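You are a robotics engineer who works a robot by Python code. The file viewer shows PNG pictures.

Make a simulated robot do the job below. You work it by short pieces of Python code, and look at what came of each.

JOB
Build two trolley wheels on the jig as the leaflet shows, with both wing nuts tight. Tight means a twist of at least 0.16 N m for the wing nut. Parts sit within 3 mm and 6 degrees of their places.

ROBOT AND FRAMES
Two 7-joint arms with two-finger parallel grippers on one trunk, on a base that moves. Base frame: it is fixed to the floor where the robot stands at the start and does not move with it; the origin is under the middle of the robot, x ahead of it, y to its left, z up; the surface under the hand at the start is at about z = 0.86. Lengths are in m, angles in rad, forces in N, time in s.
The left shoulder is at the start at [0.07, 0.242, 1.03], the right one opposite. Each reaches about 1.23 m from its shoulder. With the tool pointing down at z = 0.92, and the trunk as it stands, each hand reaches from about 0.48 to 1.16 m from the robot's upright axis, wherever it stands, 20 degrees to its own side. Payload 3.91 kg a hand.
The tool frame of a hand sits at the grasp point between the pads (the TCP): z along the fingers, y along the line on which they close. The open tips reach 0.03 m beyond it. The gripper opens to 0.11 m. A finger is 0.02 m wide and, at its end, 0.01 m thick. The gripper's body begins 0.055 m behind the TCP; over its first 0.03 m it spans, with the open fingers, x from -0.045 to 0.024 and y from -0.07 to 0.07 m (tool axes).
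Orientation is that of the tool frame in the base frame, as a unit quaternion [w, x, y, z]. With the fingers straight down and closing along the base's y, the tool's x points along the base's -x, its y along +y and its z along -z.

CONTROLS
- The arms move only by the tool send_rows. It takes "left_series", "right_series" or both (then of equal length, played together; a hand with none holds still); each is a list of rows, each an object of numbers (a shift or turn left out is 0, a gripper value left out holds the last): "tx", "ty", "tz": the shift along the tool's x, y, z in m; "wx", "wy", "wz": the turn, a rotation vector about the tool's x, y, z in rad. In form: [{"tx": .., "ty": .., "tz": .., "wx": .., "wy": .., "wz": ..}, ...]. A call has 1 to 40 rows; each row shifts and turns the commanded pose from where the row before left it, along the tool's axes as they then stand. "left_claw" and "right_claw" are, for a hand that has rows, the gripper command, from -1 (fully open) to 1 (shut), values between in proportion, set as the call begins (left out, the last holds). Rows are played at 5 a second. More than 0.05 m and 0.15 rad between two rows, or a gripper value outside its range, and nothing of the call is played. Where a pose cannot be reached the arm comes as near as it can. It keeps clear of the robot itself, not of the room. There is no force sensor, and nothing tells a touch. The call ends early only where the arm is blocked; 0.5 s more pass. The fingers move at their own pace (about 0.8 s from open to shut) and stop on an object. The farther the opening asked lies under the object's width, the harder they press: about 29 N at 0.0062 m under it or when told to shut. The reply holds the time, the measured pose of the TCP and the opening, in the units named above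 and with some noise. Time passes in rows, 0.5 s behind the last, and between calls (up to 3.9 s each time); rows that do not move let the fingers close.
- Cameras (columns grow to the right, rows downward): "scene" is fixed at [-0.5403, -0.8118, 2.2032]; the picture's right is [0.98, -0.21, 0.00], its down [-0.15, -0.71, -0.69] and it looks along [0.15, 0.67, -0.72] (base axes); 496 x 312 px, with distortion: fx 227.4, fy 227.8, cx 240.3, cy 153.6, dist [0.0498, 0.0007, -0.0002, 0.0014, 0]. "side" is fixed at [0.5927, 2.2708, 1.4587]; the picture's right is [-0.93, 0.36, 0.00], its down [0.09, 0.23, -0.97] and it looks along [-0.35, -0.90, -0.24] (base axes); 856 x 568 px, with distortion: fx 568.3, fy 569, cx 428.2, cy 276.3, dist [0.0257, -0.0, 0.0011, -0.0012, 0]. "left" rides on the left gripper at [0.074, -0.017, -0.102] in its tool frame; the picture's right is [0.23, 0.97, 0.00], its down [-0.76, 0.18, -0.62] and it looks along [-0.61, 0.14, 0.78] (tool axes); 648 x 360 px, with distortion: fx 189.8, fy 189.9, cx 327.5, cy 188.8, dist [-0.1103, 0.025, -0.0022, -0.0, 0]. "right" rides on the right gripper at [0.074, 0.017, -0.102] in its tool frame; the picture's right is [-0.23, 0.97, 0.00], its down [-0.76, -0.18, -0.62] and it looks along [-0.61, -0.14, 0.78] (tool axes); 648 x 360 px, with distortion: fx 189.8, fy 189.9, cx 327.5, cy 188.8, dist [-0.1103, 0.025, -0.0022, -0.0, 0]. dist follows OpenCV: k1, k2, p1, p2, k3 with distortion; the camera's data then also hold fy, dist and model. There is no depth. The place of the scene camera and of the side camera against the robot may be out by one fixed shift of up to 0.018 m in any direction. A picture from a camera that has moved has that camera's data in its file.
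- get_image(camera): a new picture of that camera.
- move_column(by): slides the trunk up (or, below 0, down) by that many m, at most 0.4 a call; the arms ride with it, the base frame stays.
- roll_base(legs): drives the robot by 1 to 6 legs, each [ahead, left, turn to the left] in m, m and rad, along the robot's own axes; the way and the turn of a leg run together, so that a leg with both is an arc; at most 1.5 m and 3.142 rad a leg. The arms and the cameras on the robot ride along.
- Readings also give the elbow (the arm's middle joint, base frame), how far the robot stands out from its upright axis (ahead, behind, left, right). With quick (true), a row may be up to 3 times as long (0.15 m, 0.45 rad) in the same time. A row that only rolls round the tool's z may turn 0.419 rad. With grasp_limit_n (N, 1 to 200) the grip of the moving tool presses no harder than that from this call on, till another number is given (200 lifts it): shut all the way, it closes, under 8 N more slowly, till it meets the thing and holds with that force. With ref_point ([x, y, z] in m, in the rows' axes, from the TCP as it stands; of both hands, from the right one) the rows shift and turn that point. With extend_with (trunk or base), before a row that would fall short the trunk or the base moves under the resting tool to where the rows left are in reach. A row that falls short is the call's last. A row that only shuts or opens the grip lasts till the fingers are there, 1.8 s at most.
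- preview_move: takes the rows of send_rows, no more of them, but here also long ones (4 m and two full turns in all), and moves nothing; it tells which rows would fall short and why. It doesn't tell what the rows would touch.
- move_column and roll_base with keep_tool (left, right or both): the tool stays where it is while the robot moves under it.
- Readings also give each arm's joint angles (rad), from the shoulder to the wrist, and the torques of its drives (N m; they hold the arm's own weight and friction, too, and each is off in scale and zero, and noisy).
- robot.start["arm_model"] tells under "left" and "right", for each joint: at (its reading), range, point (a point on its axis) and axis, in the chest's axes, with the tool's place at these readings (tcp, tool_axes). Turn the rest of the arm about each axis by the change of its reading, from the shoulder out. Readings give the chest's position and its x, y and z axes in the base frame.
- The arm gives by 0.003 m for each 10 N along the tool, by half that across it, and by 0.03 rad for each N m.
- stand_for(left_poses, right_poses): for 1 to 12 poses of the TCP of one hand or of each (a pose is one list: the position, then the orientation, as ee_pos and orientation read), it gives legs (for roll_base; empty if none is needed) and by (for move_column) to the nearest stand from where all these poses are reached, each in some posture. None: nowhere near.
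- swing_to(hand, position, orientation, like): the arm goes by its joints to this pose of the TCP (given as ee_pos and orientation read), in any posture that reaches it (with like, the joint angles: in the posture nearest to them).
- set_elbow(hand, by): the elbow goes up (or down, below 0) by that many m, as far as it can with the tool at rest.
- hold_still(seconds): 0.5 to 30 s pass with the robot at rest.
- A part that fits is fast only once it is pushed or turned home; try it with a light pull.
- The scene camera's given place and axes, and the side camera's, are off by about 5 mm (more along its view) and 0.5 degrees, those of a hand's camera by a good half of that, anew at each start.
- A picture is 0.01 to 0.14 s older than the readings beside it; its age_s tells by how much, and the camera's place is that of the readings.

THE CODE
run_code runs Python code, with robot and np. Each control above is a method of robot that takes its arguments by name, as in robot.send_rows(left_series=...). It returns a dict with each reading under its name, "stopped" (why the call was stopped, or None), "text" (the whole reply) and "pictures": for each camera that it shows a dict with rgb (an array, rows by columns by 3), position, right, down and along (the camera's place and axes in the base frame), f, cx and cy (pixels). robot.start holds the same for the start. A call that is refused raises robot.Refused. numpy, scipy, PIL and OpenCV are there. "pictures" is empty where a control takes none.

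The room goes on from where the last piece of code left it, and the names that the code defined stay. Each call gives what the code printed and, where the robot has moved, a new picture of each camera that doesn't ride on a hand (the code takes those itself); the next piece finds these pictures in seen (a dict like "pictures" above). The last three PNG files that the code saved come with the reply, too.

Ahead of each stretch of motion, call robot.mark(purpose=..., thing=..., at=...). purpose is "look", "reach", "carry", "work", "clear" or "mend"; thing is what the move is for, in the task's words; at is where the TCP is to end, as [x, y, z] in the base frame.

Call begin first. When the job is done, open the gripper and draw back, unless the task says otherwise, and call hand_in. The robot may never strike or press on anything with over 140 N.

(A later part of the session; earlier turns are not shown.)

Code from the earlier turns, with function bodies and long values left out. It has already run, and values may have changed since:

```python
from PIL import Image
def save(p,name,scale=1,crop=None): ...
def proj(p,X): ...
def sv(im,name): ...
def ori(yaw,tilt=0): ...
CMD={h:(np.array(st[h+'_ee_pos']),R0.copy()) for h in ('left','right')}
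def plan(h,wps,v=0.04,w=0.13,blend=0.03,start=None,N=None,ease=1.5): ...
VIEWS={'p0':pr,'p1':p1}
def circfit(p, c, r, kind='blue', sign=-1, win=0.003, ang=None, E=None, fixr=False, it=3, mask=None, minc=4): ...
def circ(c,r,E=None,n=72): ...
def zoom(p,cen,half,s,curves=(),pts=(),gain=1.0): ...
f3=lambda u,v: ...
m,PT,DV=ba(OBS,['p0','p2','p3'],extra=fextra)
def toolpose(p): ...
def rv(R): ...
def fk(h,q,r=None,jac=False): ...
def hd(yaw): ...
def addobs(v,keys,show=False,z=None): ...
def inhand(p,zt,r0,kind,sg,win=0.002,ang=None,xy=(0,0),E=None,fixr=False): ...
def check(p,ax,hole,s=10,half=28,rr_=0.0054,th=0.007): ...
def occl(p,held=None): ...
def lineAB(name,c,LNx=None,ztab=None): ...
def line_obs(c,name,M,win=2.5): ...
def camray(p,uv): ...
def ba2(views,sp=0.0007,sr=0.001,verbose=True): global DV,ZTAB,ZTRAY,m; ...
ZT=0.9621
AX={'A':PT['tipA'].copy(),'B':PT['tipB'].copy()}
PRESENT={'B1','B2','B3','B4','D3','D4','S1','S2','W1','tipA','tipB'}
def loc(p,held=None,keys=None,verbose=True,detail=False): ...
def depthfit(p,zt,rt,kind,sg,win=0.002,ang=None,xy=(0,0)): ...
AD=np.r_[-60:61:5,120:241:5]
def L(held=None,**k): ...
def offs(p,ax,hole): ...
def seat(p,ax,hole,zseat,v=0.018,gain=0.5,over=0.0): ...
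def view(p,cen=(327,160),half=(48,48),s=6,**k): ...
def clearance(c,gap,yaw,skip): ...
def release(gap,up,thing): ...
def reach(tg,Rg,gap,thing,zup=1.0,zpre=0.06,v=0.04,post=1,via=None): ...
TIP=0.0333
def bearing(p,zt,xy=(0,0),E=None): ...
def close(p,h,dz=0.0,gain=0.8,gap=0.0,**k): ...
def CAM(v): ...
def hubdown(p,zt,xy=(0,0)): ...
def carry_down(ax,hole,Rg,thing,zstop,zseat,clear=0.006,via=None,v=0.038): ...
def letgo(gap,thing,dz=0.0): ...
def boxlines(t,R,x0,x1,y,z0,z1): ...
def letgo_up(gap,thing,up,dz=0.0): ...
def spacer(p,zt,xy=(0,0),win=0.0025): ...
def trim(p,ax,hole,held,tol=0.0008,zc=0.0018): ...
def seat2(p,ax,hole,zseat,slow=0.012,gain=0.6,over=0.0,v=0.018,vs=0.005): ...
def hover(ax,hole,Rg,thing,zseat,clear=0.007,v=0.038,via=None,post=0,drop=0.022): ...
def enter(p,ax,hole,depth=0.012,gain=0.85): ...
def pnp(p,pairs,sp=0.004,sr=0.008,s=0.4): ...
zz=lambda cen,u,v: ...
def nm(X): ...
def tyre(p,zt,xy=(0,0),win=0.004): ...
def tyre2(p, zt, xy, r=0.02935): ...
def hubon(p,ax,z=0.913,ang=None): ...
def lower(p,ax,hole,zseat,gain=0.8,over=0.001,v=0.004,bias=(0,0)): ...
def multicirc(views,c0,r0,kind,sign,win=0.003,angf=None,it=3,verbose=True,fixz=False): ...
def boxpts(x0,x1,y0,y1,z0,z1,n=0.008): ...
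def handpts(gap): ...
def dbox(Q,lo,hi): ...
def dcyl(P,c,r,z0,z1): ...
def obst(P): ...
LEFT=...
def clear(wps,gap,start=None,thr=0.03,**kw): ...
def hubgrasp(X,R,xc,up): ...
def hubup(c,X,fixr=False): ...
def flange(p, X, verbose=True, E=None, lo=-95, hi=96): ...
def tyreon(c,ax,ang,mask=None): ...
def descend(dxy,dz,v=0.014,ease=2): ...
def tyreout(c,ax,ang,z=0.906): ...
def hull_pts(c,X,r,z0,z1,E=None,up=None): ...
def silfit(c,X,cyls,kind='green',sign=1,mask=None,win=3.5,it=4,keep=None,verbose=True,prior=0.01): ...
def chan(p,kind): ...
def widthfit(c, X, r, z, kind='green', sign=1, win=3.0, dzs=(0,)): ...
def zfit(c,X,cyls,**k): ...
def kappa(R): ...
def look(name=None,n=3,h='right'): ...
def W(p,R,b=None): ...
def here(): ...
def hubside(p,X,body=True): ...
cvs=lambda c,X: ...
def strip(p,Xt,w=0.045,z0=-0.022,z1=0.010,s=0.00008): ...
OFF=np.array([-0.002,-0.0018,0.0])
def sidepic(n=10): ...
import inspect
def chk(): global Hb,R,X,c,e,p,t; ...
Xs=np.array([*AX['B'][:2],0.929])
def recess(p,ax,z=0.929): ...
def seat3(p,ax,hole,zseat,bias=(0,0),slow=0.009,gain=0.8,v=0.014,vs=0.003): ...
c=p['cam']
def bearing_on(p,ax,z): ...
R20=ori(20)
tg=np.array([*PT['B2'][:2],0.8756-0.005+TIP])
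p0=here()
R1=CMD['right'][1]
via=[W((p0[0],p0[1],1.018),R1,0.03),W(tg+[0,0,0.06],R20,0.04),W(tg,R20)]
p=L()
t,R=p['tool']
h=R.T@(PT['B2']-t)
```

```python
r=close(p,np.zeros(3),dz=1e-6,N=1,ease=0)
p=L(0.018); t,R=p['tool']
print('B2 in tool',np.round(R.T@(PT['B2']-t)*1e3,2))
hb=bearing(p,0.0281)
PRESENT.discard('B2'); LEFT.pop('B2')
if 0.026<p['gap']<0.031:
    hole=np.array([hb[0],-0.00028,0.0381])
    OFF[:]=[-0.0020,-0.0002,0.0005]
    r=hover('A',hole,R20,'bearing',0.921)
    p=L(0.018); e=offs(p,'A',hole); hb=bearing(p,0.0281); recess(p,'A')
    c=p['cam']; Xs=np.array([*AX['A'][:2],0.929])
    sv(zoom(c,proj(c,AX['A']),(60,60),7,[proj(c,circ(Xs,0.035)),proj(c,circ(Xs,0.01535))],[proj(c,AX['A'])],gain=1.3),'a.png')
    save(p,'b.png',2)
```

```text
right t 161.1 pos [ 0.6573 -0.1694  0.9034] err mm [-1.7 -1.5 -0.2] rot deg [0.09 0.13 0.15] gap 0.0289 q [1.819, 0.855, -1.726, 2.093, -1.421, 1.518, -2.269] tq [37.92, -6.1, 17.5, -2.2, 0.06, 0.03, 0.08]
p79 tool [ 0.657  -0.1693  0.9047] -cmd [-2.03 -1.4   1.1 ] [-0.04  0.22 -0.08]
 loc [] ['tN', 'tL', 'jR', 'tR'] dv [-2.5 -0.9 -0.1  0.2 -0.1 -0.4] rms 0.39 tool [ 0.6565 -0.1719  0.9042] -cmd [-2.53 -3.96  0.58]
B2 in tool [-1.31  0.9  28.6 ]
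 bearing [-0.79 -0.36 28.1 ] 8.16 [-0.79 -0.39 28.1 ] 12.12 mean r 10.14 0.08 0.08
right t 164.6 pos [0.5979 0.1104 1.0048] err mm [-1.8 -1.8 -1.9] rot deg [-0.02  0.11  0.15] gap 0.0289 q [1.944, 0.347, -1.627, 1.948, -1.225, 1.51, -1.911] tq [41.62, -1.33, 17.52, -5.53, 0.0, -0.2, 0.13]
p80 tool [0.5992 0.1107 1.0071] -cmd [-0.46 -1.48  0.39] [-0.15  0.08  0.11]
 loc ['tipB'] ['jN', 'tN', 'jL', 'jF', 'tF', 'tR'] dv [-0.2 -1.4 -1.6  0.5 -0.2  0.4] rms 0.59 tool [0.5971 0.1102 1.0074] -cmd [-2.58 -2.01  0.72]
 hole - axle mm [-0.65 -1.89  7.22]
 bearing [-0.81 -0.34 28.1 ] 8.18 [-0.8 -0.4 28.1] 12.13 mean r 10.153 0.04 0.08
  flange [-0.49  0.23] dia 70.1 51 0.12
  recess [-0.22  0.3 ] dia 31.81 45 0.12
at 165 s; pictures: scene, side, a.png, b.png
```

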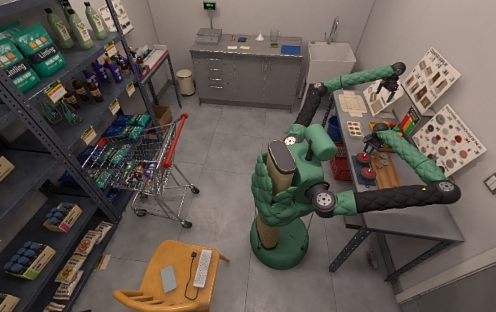

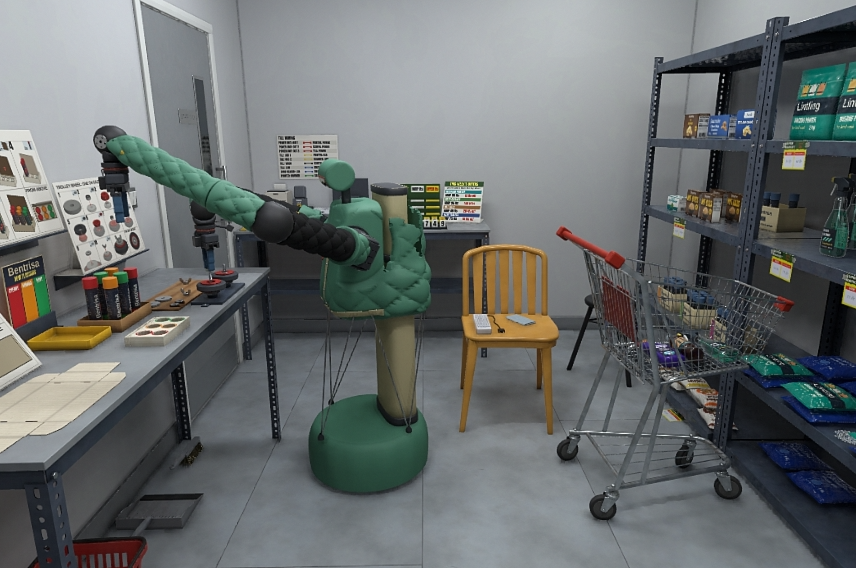

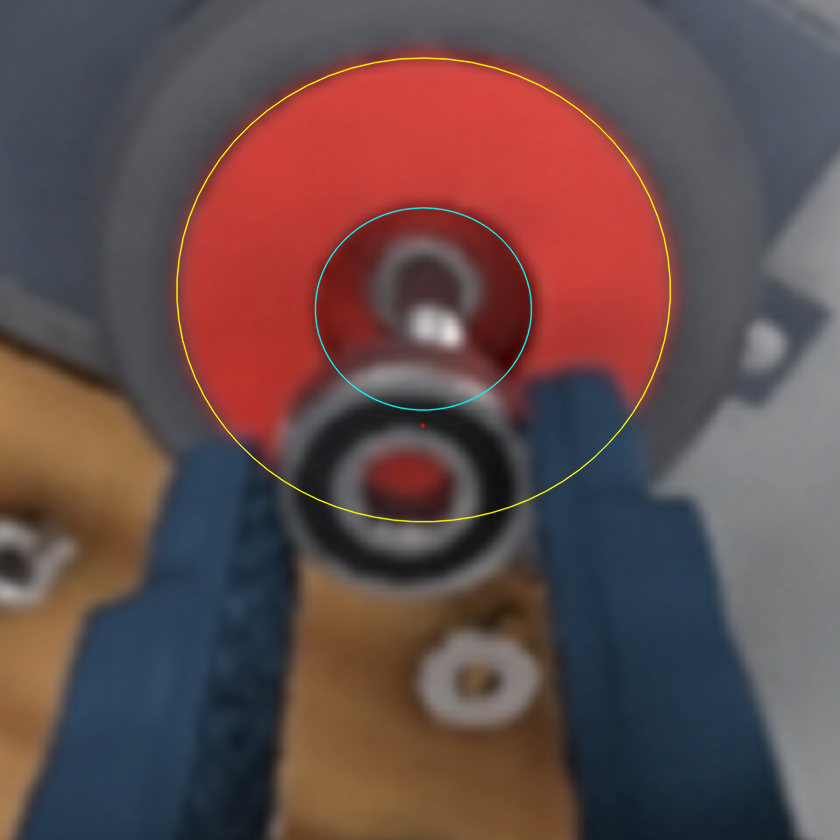

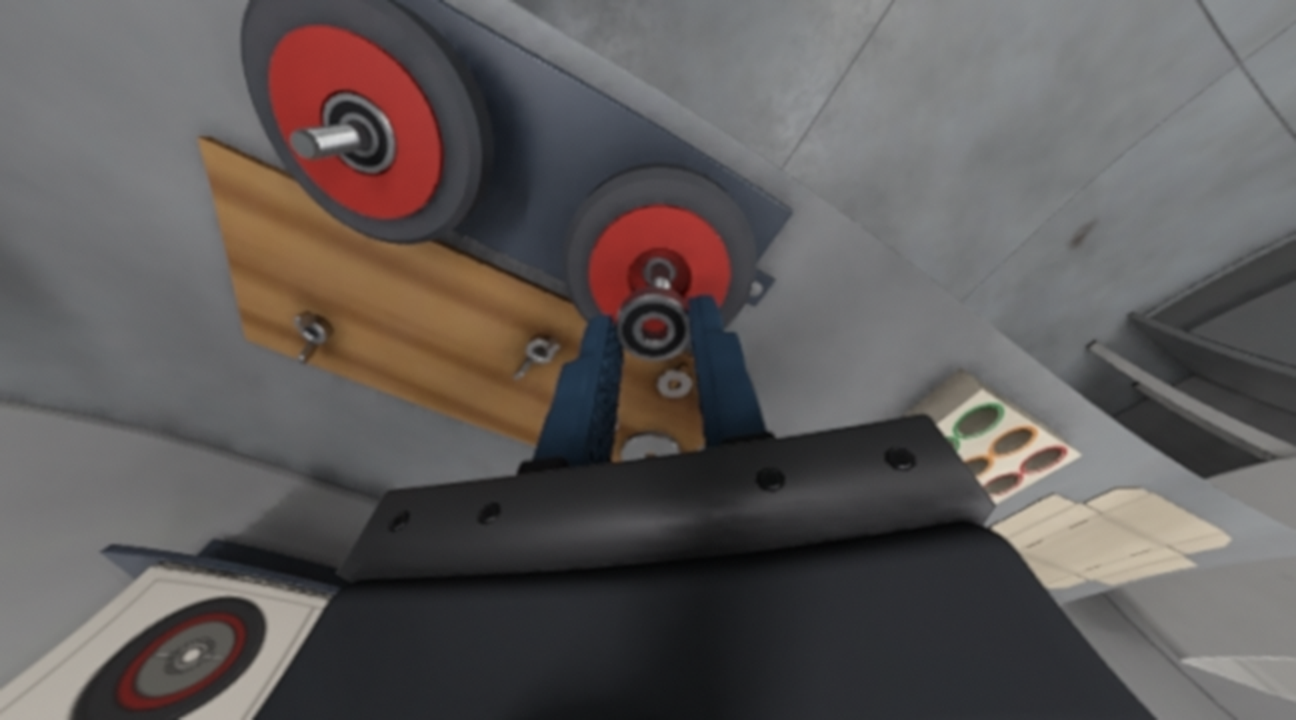

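```python
r=enter(p,'A',hole,depth=0.012,gain=0.9)
p=L(0.018); e=offs(p,'A',hole); hb=bearing(p,0.0281); recess(p,'A')
c=p['cam']
sv(zoom(c,proj(c,AX['A']-[0,0,0.015]),(60,60),7,[proj(c,circ(Xs,0.035)),proj(c,circ(Xs,0.01535))],[proj(c,AX['A'])],gain=1.3),'a.png')
```

```text
hole - axle mm [-0.65 -1.89  7.22]
right t 166.3 pos [0.5967 0.1137 0.9877] err mm [-3.5 -0.2  0.2] rot deg [0.09 0.13 0.15] gap 0.0289 q [1.923, 0.346, -1.637, 1.957, -1.25, 1.494, -1.904] tq [41.89, 0.98, 16.29, -4.5, -0.07, 0.63, 0.21]
p81 tool [0.5976 0.1129 0.9883] -cmd [-2.65 -0.95  0.84] [ 0.07  0.31 -0.01]
 loc ['tipB'] ['jN', 'tN', 'jL', 'jF', 'tF', 'tR'] dv [-0.9  0.6 -0.9 -0.4 -0.4 -0. ] rms 0.59 tool [0.5977 0.112  0.9894] -cmd [-2.6  -1.85  1.96]
 hole - axle mm [ -0.19   0.08 -10.76]
 bearing [-0.84 -0.36 28.1 ] 8.2 [-0.81 -0.38 28.1 ] 12.12 mean r 10.16 0.04 0.05
  flange [-0.37  0.01] dia 69.95 51 0.11
  recess [0.07 0.12] dia 31.97 42 0.12
at 166 s; pictures: scene, side, a.png
```

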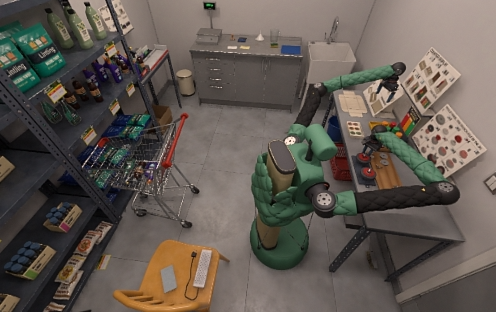

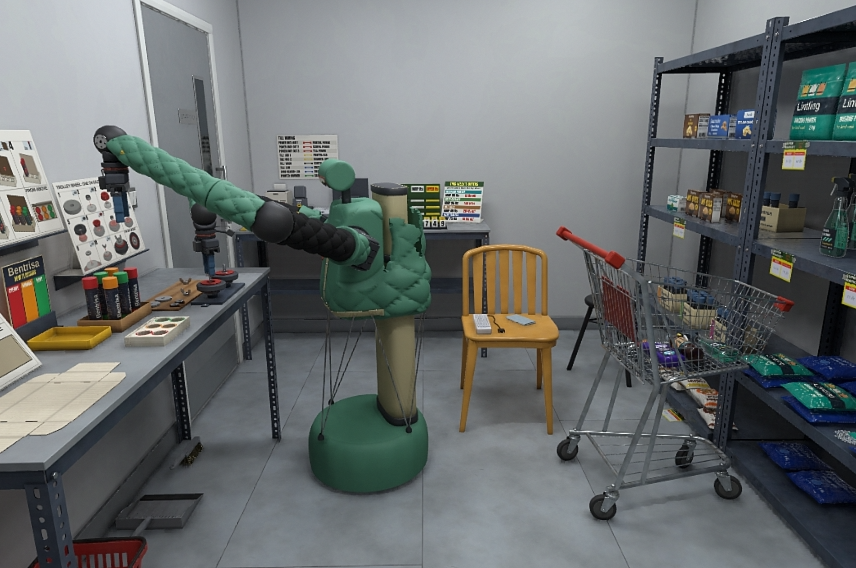

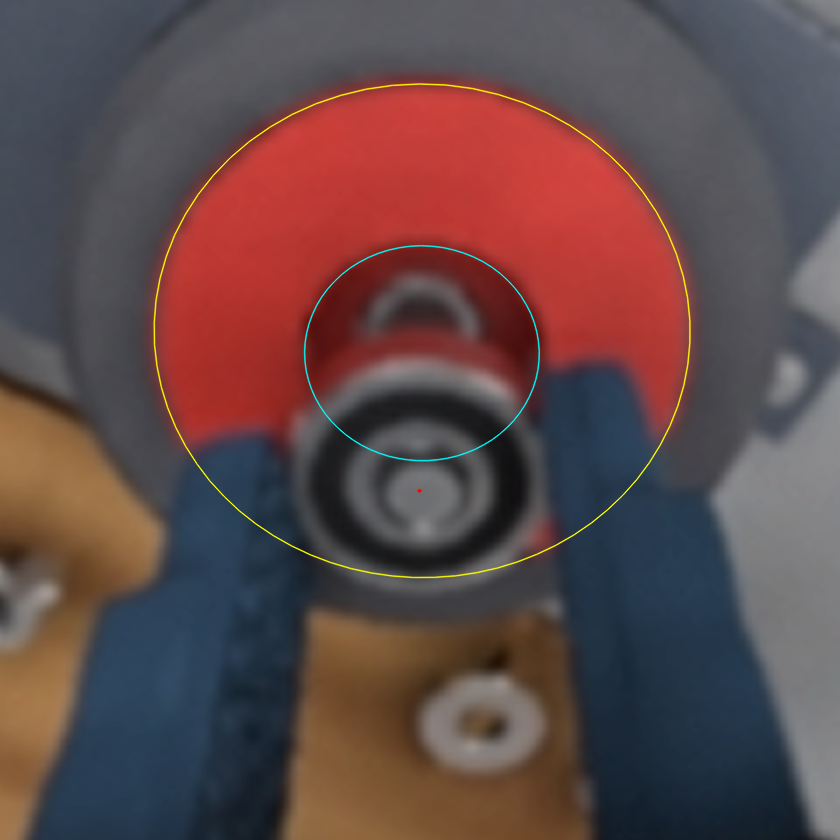

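```python
r=seat3(p,'A',hole,0.9247,bias=(0.0,0.0001))
p=L(0.018); e=offs(p,'A',hole); hb=bearing(p,0.0281); recess(p,'A'); print('bottom',ZT+e[2])
c=p['cam']
sv(zoom(c,proj(c,AX['A']-[0,0,0.025]),(60,60),7,[proj(c,circ(Xs,0.035))],[proj(c,AX['A'])],gain=1.3),'a.png')
```

```text
hole - axle mm [ -0.19   0.08 -10.76]
right t 167.6 pos [0.5976 0.113  0.9606] err mm [-2.8 -0.9 -0.2] rot deg [0.07 0.25 0.15] gap 0.0289 q [1.902, 0.342, -1.667, 1.969, -1.281, 1.466, -1.897] tq [41.2, 1.9, 15.6, -4.1, -0.46, 0.4, 0.06]
p82 tool [0.5979 0.1134 0.9612] -cmd [-2.48 -0.49  0.36] [-0.05  0.24  0.06]
 loc [] ['jN', 'tN', 'jL', 'tF', 'tR'] dv [-0.8 -0.2 -0.2  0.  -0.4 -0.1] rms 0.39 tool [0.5977 0.1125 0.9612] -cmd [-2.69 -1.4   0.38]
 hole - axle mm [ -0.1    0.47 -38.99]
 bearing [-0.86 -0.34 28.1 ] 8.21 [-0.87 -0.4  28.1 ] 12.18 mean r 10.191 0.07 0.07
  flange [-0.82  0.38] dia 69.55 50 0.12
  recess [0.51 0.51] dia 32.95 34 0.09
bottom 0.9231127670597324
at 168 s; pictures: scene, side, a.png
```

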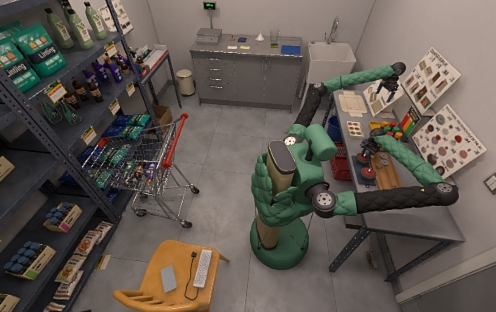

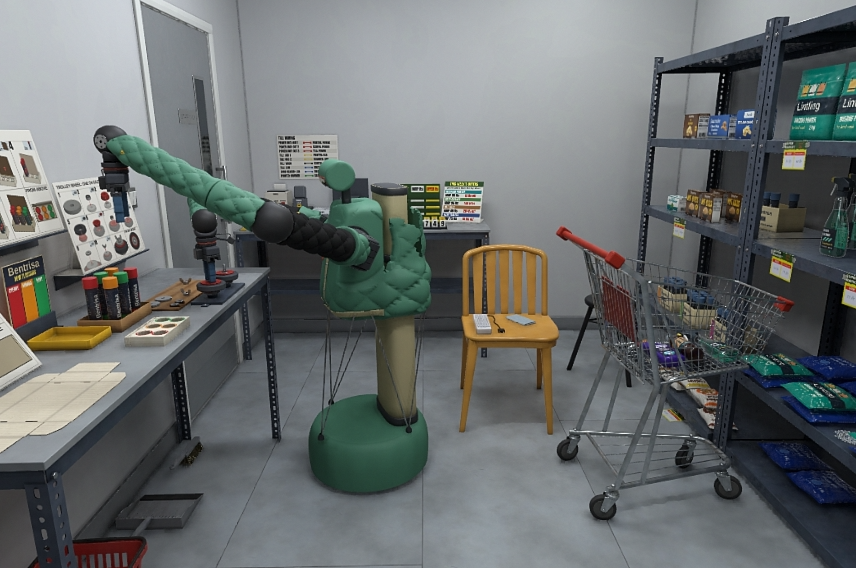

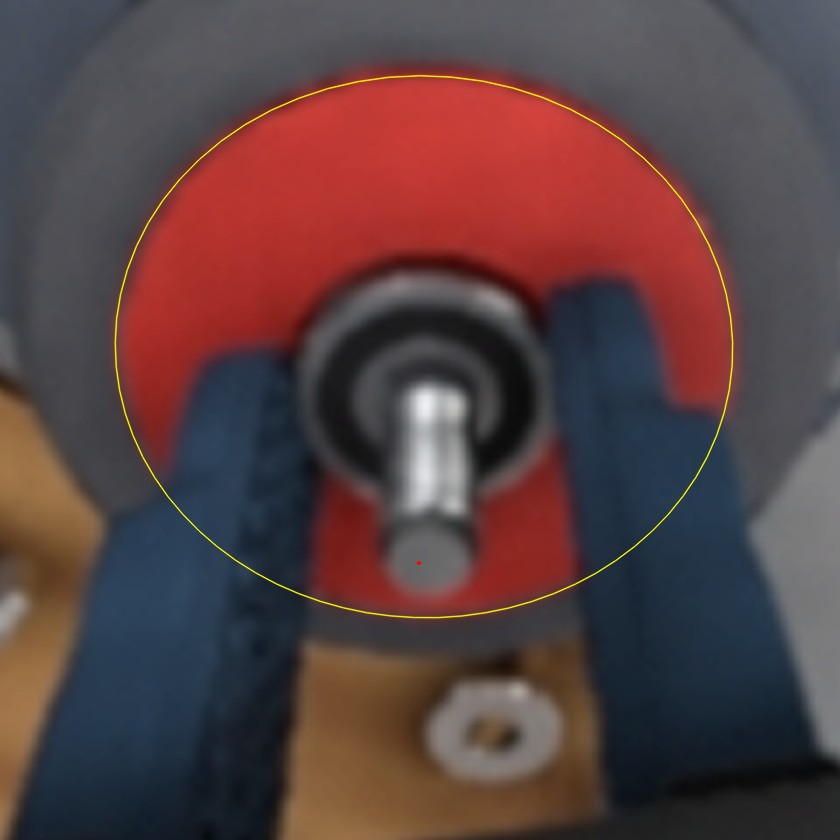

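```python
r=letgo(0.042,'bearing',dz=0.0008)
p=L(); t,R=p['tool']; c=p['cam']
bearing_on(p,'A',0.9305); recess(p,'A')
sv(zoom(c,proj(c,AX['A']-[0,0,0.025]),(60,60),7,[proj(c,circ(Xs,0.035)),proj(c,circ([*AX['A'][:2],0.9305],0.0122))],[proj(c,AX['A'])],gain=1.3),'a.png')
for k in('D3','D4'):
    print(k,[(yaw,float(clearance(PT[k],0.068,yaw,k)[0]),clearance(PT[k],0.068,yaw,k)[1]) for yaw in(-60,-45,-21,0,10,20,30,45,60,70)])
PRESENT.discard('D3')
print('D4 after D3',[(yaw,float(clearance(PT['D4'],0.068,yaw,'D4')[0]),clearance(PT['D4'],0.068,yaw,'D4')[1]) for yaw in(-60,-45,-21,0,10,20,30,45,60,70)])
PRESENT.add('D3')
for k in('D3','D4'):
  for yaw in(-21,0,20,30):
    tg=np.array([*PT[k][:2],0.9005]); print(k,yaw,end=' '); clear([W(tg,ori(yaw))],0.068,start=W(tg+[0,0,0.1],ori(yaw)),thr=0.04)
```

```text
right t 168.2 pos [0.6003 0.1129 0.9608] err mm [-0.1 -1.  -0.8] rot deg [-0.02  0.11  0.15] gap 0.0427 q [1.904, 0.342, -1.667, 1.965, -1.279, 1.468, -1.899] tq [43.52, -0.77, 17.9, -4.69, 0.05, 0.0, 0.17]
p83 tool [0.5985 0.1117 0.9614] -cmd [-1.94 -2.24 -0.25] [-0.03  0.32  0.14]
 loc ['tipA', 'tipB'] ['jN', 'tN', 'jL', 'jF', 'tF', 'tR'] dv [-0.3  0.4 -0.8  0.1  0.3  0.2] rms 0.7 tool [0.5983 0.1114 0.9622] -cmd [-2.09 -2.48  0.6 ]
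  ring [-0.13 -0.23] 12.18 53 0.05 -> top if centred 0.9302
  ring [-0.05 -0.22] 8.12 45 0.04 -> top if centred 0.9304
  flange [-0.31 -0.26] dia 70.15 48 0.12
  recess [ 0.13 -0.03] dia 32.62 42 0.08
D3 [(-60, 0.002, 'D4'), (-45, -0.003, 'D4'), (-21, -0.0028, 'D4'), (0, 0.0021000000000000003, 'D4'), (10, 0.008400000000000001, 'D4'), (20, 0.0158, 'D4'), (30, 0.022699999999999998, 'D4'), (45, 0.0297, 'D4'), (60, 0.030699999999999998, 'W1'), (70, 0.031, 'D4')]
D4 [(-60, 0.002, 'D3'), (-45, -0.003, 'D3'), (-21, -0.0028, 'D3'), (0, 0.0021000000000000003, 'D3'), (10, 0.008400000000000001, 'D3'), (20, 0.0158, 'D3'), (30, 0.022699999999999998, 'D3'), (45, 0.0297, 'D3'), (60, 0.032, 'W2'), (70, 0.031, 'D3')]
D4 after D3 [(-60, 0.0391, 'W1'), (-45, 0.0484, 'W1'), (-21, 0.0645, 'W1'), (0, 0.0541, 'W2'), (10, 0.046700000000000005, 'W2'), (20, 0.040100000000000004, 'W2'), (30, 0.0348, 'W2'), (45, 0.031, 'W2'), (60, 0.032, 'W2'), (70, 0.031, 'W2')]
D3 -21 {'N2': (25.9, 'fingers', 1.0), 'D3': (6.0, 'fingers', 0.95), 'D4': (-2.8, 'fingers', 1.0), 'tray': (1.7, 'fingers', 1.0), 'table': (7.5, 'fingers', 1.0)}
D3 0 {'D3': (6.0, 'fingers', 0.95), 'D4': (2.1, 'fingers', 0.95), 'tray': (1.7, 'fingers', 1.0), 'table': (7.5, 'fingers', 1.0), 'W1': (38.7, 'fingers', 0.95)}
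D3 20 {'D3': (6.0, 'fingers', 0.95), 'D4': (15.8, 'fingers', 0.95), 'tray': (1.7, 'fingers', 1.0), 'table': (7.5, 'fingers', 1.0), 'W1': (30.4, 'fingers', 0.95)}
D3 30 {'D3': (6.0, 'fingers', 0.95), 'tray': (1.7, 'fingers', 1.0), 'D4': (22.8, 'fingers', 0.95), 'W1': (30.0, 'fingers', 0.95), 'table': (7.5, 'fingers', 1.0)}
D4 -21 {'cans': (3.3, 'body', 0.4), 'canbox': (0.5, 'fingers', 1.0), 'D3': (-2.8, 'fingers', 1.0), 'D4': (6.0, 'fingers', 0.95), 'tray': (1.7, 'fingers', 1.0), 'table': (7.5, 'fingers', 1.0)}
D4 0 {'cans': (-2.0, 'body', 0.4), 'canbox': (0.5, 'fingers', 1.0), 'D3': (2.1, 'fingers', 0.95), 'D4': (6.0, 'fingers', 0.95), 'tray': (1.7, 'fingers', 1.0), 'table': (7.5, 'fingers', 1.0)}
D4 20 {'cans': (7.0, 'body', 0.4), 'canbox': (4.0, 'fingers', 1.0), 'D4': (6.0, 'fingers', 0.95), 'D3': (15.8, 'fingers', 0.95), 'tray': (1.7, 'fingers', 1.0), 'table': (7.5, 'fingers', 1.0)}
D4 30 {'cans': (17.6, 'body', 0.4), 'canbox': (9.5, 'fingers', 1.0), 'D4': (6.0, 'fingers', 0.95), 'tray': (1.7, 'fingers', 1.0), 'D3': (22.8, 'fingers', 0.95), 'table': (7.5, 'fingers', 1.0), 'W2': (34.8, 'fingers', 0.95)}
at 168 s; pictures: scene, side, a.png
```

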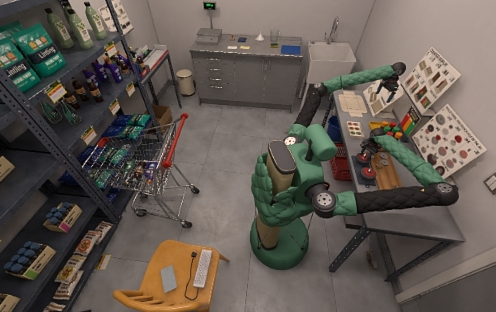

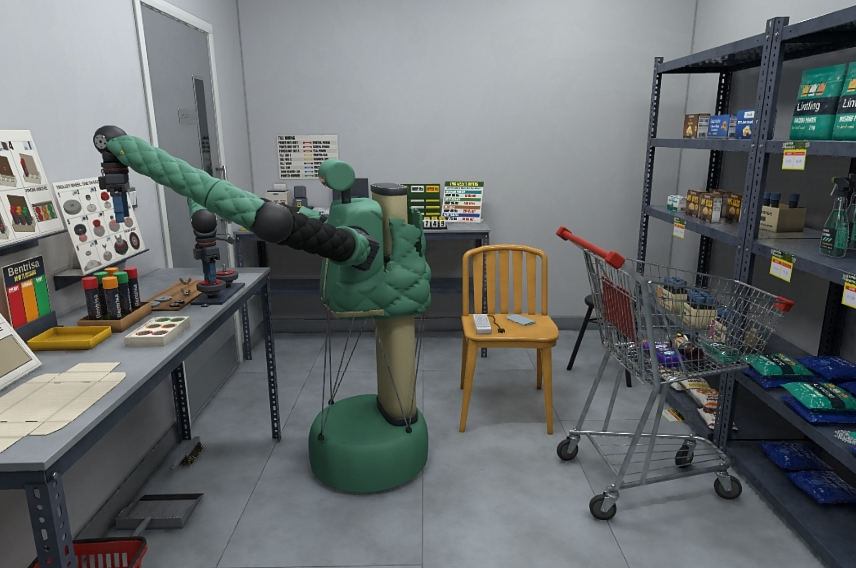

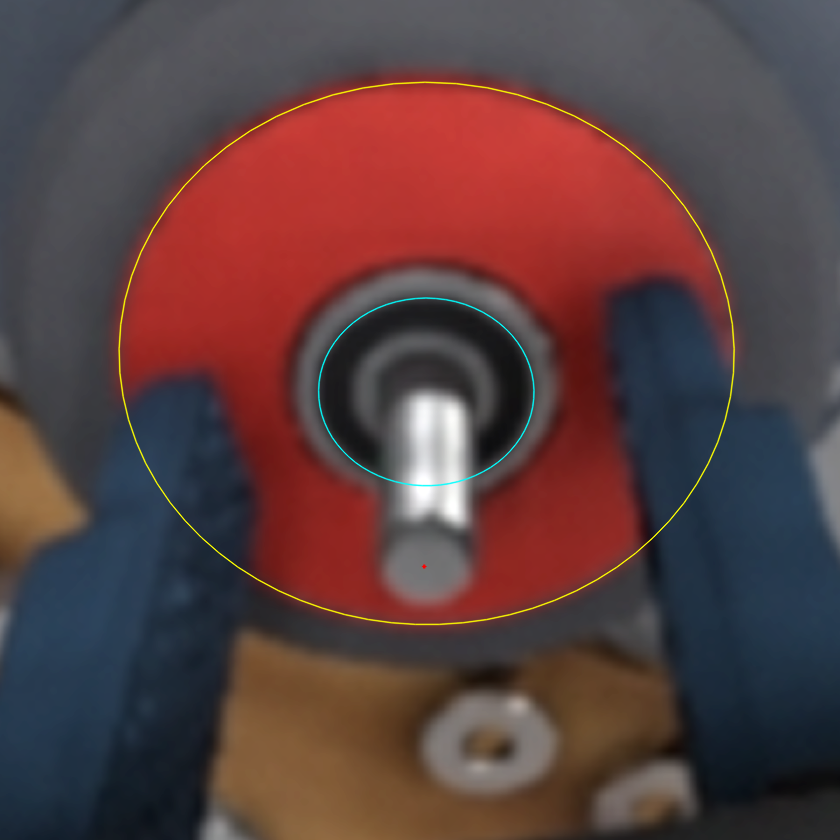

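```python
import os
print([k for k in VIEWS if not k.startswith('p')], len(VIEWS))
print(sorted(f for f in os.listdir('.') if f.endswith('.png')))
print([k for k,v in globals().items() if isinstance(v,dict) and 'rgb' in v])
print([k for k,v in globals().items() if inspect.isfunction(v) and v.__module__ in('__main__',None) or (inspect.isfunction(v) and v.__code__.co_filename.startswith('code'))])
```

```text
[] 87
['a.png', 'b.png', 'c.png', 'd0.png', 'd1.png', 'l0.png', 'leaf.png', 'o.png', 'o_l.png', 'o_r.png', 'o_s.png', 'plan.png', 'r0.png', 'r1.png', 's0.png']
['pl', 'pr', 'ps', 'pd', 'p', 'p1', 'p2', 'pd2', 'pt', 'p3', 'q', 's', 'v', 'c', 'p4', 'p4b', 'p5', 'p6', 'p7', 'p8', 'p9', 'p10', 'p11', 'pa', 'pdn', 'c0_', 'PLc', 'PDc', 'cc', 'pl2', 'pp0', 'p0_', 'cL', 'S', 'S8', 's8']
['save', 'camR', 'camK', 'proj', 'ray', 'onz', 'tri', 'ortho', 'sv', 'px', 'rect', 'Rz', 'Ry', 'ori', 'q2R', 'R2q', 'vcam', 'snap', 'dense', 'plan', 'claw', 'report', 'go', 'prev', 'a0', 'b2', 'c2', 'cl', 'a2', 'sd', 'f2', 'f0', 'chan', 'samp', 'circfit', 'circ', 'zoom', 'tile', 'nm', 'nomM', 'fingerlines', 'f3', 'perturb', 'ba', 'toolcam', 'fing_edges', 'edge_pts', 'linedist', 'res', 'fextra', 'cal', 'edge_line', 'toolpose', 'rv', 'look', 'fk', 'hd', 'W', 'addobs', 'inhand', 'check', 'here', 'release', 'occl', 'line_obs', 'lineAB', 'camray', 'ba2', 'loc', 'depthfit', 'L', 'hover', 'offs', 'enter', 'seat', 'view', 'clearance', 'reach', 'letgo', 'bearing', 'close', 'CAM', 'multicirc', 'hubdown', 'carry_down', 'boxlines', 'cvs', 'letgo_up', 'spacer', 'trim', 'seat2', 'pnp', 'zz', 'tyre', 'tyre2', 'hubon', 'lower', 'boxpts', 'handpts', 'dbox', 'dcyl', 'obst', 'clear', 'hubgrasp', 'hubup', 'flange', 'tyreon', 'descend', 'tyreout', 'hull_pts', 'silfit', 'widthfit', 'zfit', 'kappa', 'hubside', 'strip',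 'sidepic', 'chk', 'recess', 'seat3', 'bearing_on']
at 168 s; pictures: none, as the robot has not moved
```

```python
im=Image.open('leaf.png'); print(im.size); im.save('a.png')
```

```text
(1400, 1000)
at 168 s; pictures: a.png
```

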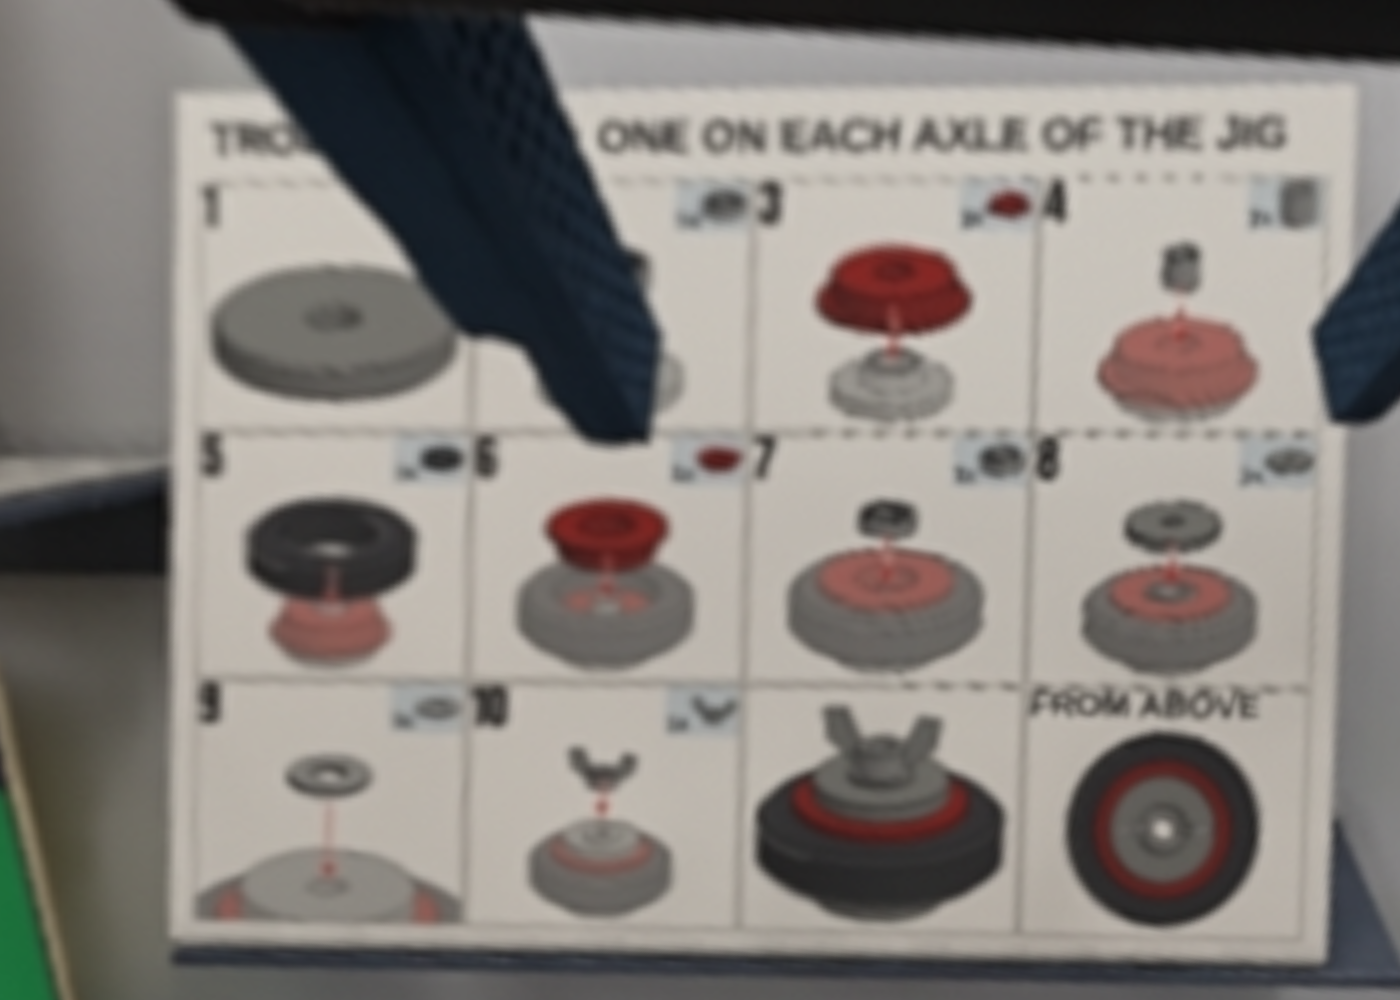

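```python
print(AD)
for k in('D3','D4'):
  for yaw in(40,45,50):
    tg=np.array([*PT[k][:2],0.9005]); print(k,yaw,end=' '); clear([W(tg,ori(yaw))],0.068,start=W(tg+[0,0,0.1],ori(yaw)),thr=0.05)
R45=ori(45)
OFF[:]=[-0.0021,-0.0018,0.0006]
tg=np.array([*PT['D3'][:2],0.9008])
p0=here(); R1=CMD['right'][1]
via=[W((p0[0],p0[1],1.018),R1,0.03),W(tg+[0,0,0.06],R45,0.04),W(tg,R45)]
clear(via,0.068)
rows,end=plan('right',via,v=0.036,ease=2.5); print(len(rows))
print(robot.preview_move(right_series=rows)['text'][:600])
for k,v in VIEWS.items():
    if v.get('gap') and 0.050<v['gap']<0.058:
        tt,RR=v['tool']; print(k,v['gap'],np.round(tt,4),np.round((tt-v['cmd'][0])*1e3,1))
```

```text
[-60 -55 -50 -45 -40 -35 -30 -25 -20 -15 -10  -5   0   5  10  15  20  25
  30  35  40  45  50  55  60 120 125 130 135 140 145 150 155 160 165 170
 175 180 185 190 195 200 205 210 215 220 225 230 235 240]
D3 40 {'D3': (6.0, 'fingers', 0.95), 'tray': (1.7, 'fingers', 1.0), 'D4': (28.8, 'fingers', 0.95), 'W1': (31.0, 'fingers', 0.95), 'table': (7.5, 'fingers', 1.0), 'N2': (47.5, 'fingers', 0.8)}
D3 45 {'D3': (6.0, 'fingers', 0.95), 'tray': (1.7, 'fingers', 1.0), 'W1': (30.6, 'fingers', 0.95), 'N2': (44.5, 'fingers', 0.8), 'table': (7.5, 'fingers', 1.0), 'D4': (31.9, 'fingers', 0.95)}
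D3 50 {'D3': (6.0, 'fingers', 0.95), 'N2': (41.5, 'fingers', 0.8), 'tray': (1.7, 'fingers', 1.0), 'W1': (29.9, 'fingers', 0.95), 'table': (7.5, 'fingers', 1.0), 'D4': (35.0, 'fingers', 0.95)}
D4 40 {'cans': (17.7, 'plug', 0.45), 'canbox': (17.9, 'fingers', 1.0), 'D4': (6.0, 'fingers', 0.95), 'tray': (1.7, 'fingers', 1.0), 'D3': (28.8, 'fingers', 0.95), 'W2': (31.6, 'fingers', 0.95), 'table': (7.5, 'fingers', 1.0), 'W1': (45.2, 'fingers', 0.95)}
D4 45 {'cans': (18.2, 'plug', 0.45), 'canbox': (22.6, 'fingers', 1.0), 'D4': (6.0, 'fingers', 0.95), 'tray': (1.7, 'fingers', 1.0), 'W2': (31.0, 'fingers', 0.95), 'table': (7.5, 'fingers', 1.0), 'D3': (31.9, 'fingers', 0.95), 'W1': (42.1, 'fingers', 0.95)}
D4 50 {'cans': (19.1, 'plug', 0.45), 'canbox': (27.4, 'fingers', 1.0), 'D4': (6.0, 'fingers', 0.95), 'tray': (1.7, 'fingers', 1.0), 'W2': (31.0, 'fingers', 0.95), 'table': (7.5, 'fingers', 1.0), 'D3': (35.0, 'fingers', 0.95), 'W1': (39.3, 'fingers', 0.95)}
{'axleA': (19.1, 'fingers', 1.2), 'tyreA': (3.9, 'fingers', 0.0), 'D3': (6.0, 'fingers', 2.95), 'tray': (2.0, 'fingers', 3.0), 'table': (7.8, 'fingers', 3.0)}
11
every row is in reach
p5 0.0534 [ 0.6966 -0.0781  0.8989] [-1.9 -2.6  3.3]
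p6 0.0534 [ 0.5885 -0.0364  1.0084] [-1.8 -1.4  1. ]
p7 0.0534 [ 0.5475 -0.0216  0.999 ] [-1.9 -1.4  2.1]
p7b 0.0534 [ 0.547  -0.0222  0.9996] [-2.3 -2.1  2.7]
p8 0.0534 [ 0.5476 -0.0223  0.9824] [-2.1 -2.2  1.5]
p9 0.0534 [ 0.5471 -0.0221  0.9211] [-2.5 -2.1  2.7]
p11 0.0546 [ 0.743  -0.0115  0.8993] [-2.1 -0.9  5.1]
p12 0.0546 [0.5999 0.1136 0.9974] [-0.8 -0.6  1.5]
p13 0.0546 [0.5977 0.1121 0.9841] [-1.9 -1.2  2.5]
p14 0.0546 [0.5978 0.1122 0.9209] [-2.4 -1.2  2.4]
p26 0.0561 [ 0.5065 -0.1816  0.8975] [-1.9 -1.9  1.1]
p27 0.0561 [ 0.5484 -0.0224  0.9474] [-1.3 -1.4  1.4]
p28 0.0561 [ 0.5479 -0.0225  0.9368] [-1.4 -1.5  3. ]
p29 0.0561 [ 0.5478 -0.0225  0.9366] [-1.5 -1.5  5.3]
p31 0.0553 [0.6861 0.2813 0.8983] [-3.1 -0.7  0.9]
p32 0.0553 [0.5985 0.1124 0.9474] [-1.9 -1.5  1.1]
p33 0.0553 [0.5985 0.1128 0.9377] [-1.9 -1.1  4. ]
at 168 s; pictures: scene, side
```

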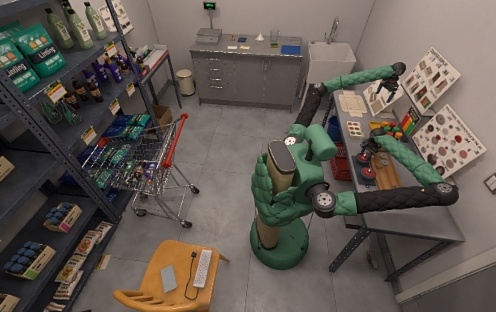

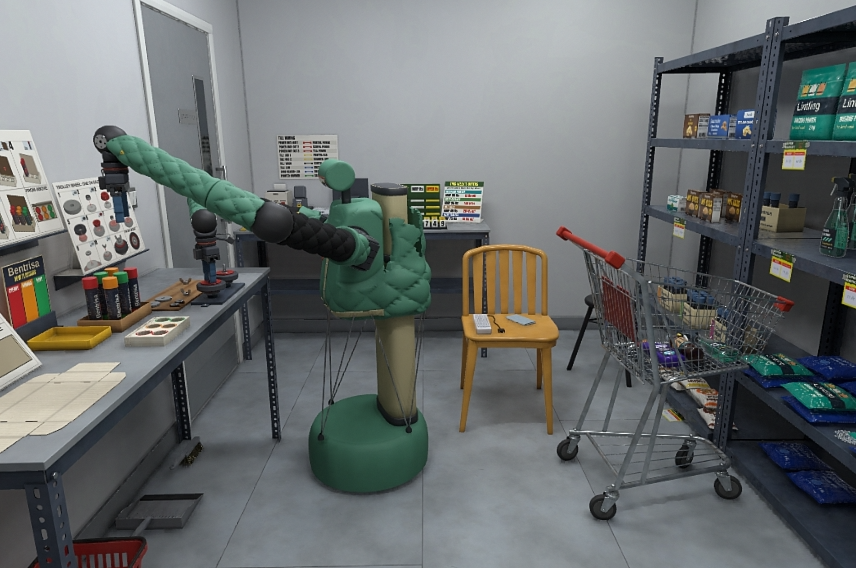

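```python
r=reach(tg,R45,0.070,'disc (thread guard)',via=via,v=0.034)
p=L(); t,R=p['tool']
h=R.T@(PT['D3']-t); print('D3 in tool',np.round(h*1e3,2))
f,X=depthfit(p,h[2],0.028,'blue',-1,ang=AD,xy=h[:2])
sv(view(p,half=(80,55),gain=1.2),'a.png'); save(p,'b.png',2)
```

```text
right t 170.7 pos [0.7636 0.0699 0.8985] err mm [-1.1 -1.7 -1.7] rot deg [-0.21 -0.09 -0.23] gap 0.0697 q [1.766, 0.365, -1.695, 1.676, -1.407, 1.497, -2.628] tq [49.79, -0.52, 19.48, -2.28, -0.01, -0.21, 0.17]
p84 tool [0.7618 0.0706 0.8998] -cmd [-2.94 -1.06 -0.42] [-0.35 -0.11 -0.2 ]
 loc [] ['tN', 'jL', 'tF'] dv [-0.5 -0.6  0.9  0.  -0.1  0. ] rms 0.28 tool [0.7621 0.0702 0.8986] -cmd [-2.6  -1.46 -1.56]
D3 in tool [-0.19 -0.47 25.61]
 in hand at given depth [-0.31  0.54 25.61] r 27.81 mad 0.16 n 50 | by size [-0.82  0.42 26.45]
at 171 s; pictures: scene, side, a.png, b.png
```

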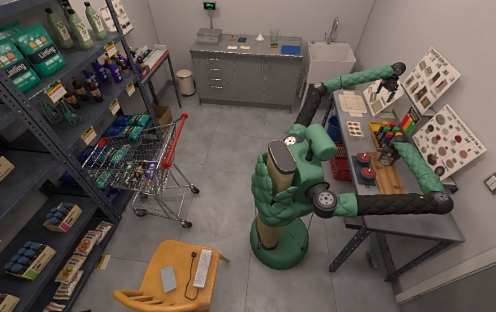

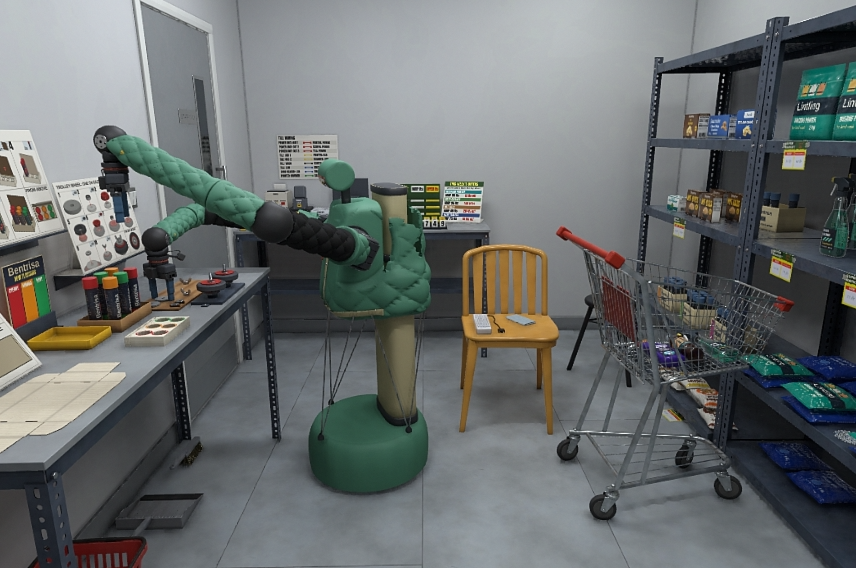

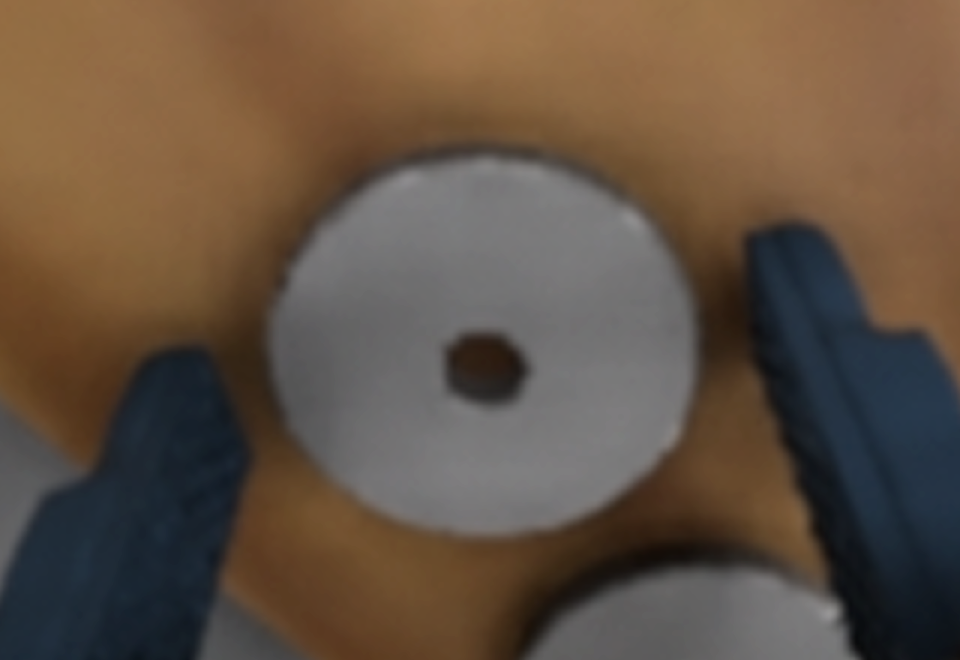

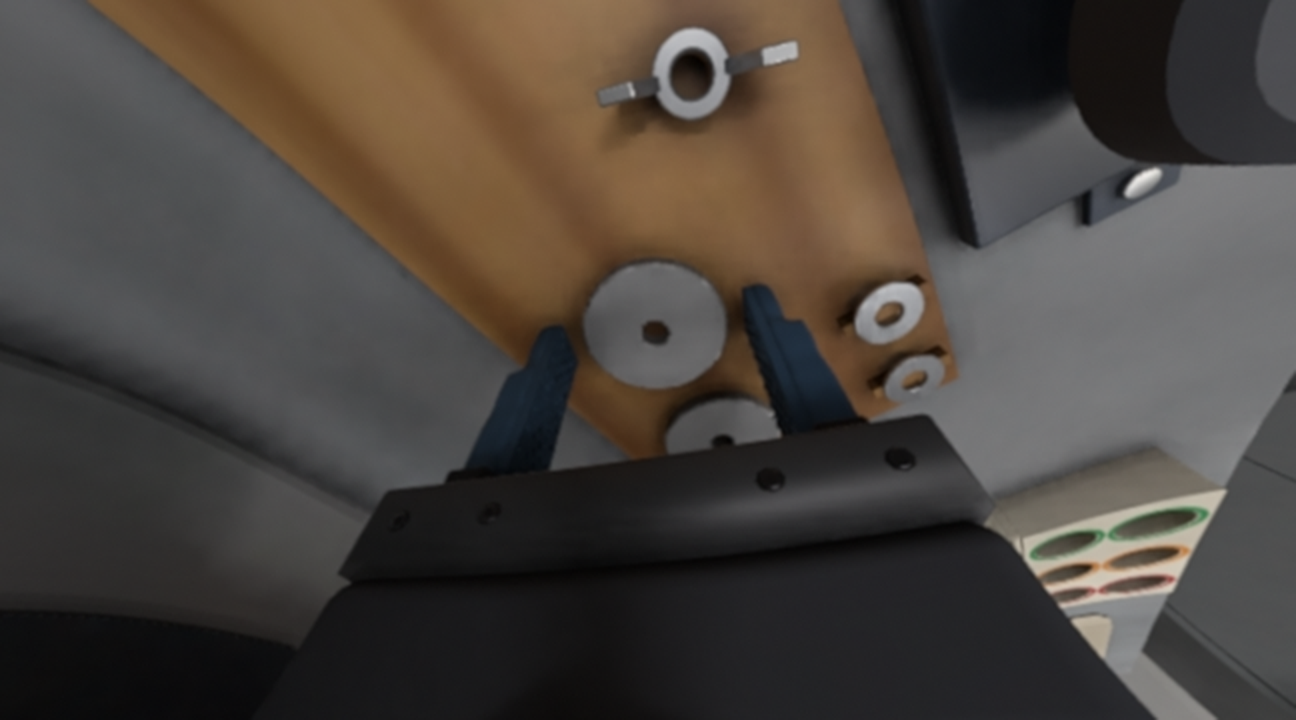

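```python
r=close(p,np.array([0,0.0006,0]),dz=0.0008,N=1,ease=0)
p=L(0.03); t,R=p['tool']
h=R.T@(PT['D3']-t); print('D3 in tool',np.round(h*1e3,2))
f,X=depthfit(p,h[2],0.028,'blue',-1,ang=AD,xy=h[:2])
g=inhand(p,X[2],0.00535,'gray',1,0.002,xy=X[:2]); print('hole',np.round(g['c']*1e3,2),g['r'],g['mad'])
sv(view(p,half=(80,55),gain=1.2),'a.png')
for k in('p5','p7b','p8','p9','p11','p12','p13','p14'):
    v=VIEWS[k]; tt,RR=v['tool']; print(k,end=''); f_,X_=depthfit(v,0.026,0.028,'blue',-1,ang=AD)
    for a in 'AB':
        if np.linalg.norm((tt-AX[a])[:2])<0.01: print('    axle in tool',np.round(RR.T@(AX[a]-tt)*1e3,2))
```

```text
right t 171.9 pos [0.7623 0.0706 0.8997] err mm [-2.1 -1.4 -1.3] rot deg [ 0.15 -0.06  0.18] gap 0.0541 q [1.765, 0.367, -1.693, 1.679, -1.407, 1.496, -2.635] tq [48.26, -1.02, 19.22, -1.7, -0.07, -0.11, 0.14]
p85 tool [0.7612 0.0701 0.9011] -cmd [-3.15 -1.83  0.08] [0.   0.02 0.1 ]
 loc ['W1'] ['tN', 'jL', 'tF'] dv [-0.8 -1.3  0.9  0.1 -0.2 -0. ] rms 0.29 tool [0.7613 0.0692 0.8995] -cmd [-3.11 -2.8  -1.46]
D3 in tool [-1.43 -0.5  26.51]
 in hand at given depth [-0.81 -0.19 26.51] r 28.06 mad 0.12 n 50 | by size [-0.64 -0.15 26.23]
hole [-0.66 -0.26 26.23] 0.00545557080872065 0.00012055471844209893
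p5 in hand at given depth [-0.45 -0.48 26.  ] r 28.05 mad 0.12 n 50 | by size [-0.32 -0.45 25.79]
p7b in hand at given depth [-0.51 -0.21 26.  ] r 28.07 mad 0.28 n 48 | by size [-0.32 -0.16 25.69]
    axle in tool [-0.61 -0.2  37.5 ]
p8 in hand at given depth [-0.47 -0.28 26.  ] r 28.03 mad 0.22 n 47 | by size [-0.37 -0.26 25.85]
    axle in tool [-0.16 -0.47 20.29]
p9 in hand at given depth [-0.6 -0.4 26. ] r 28.21 mad 0.15 n 43 | by size [-0.05 -0.26 25.09]
    axle in tool [ -0.83  -0.6  -40.99]
p11 in hand at given depth [-0.5  -0.46 26.  ] r 28.13 mad 0.1 n 50 | by size [-0.16 -0.37 25.43]
p12 in hand at given depth [-0.26 -0.25 26.  ] r 27.88 mad 0.23 n 49 | by size [-0.6  -0.33 26.55]
    axle in tool [ 0.74 -1.94 35.3 ]
p13 in hand at given depth [-0.48 -0.36 26.  ] r 28.06 mad 0.13 n 47 | by size [-0.31 -0.32 25.71]
    axle in tool [-0.77  0.12 22.04]
p14 in hand at given depth [-0.63 -0.36 26.  ] r 28.28 mad 0.16 n 41 | by size [ 0.11 -0.17 24.78]
    axle in tool [ -0.81   0.12 -41.18]
at 172 s; pictures: scene, side, a.png
```

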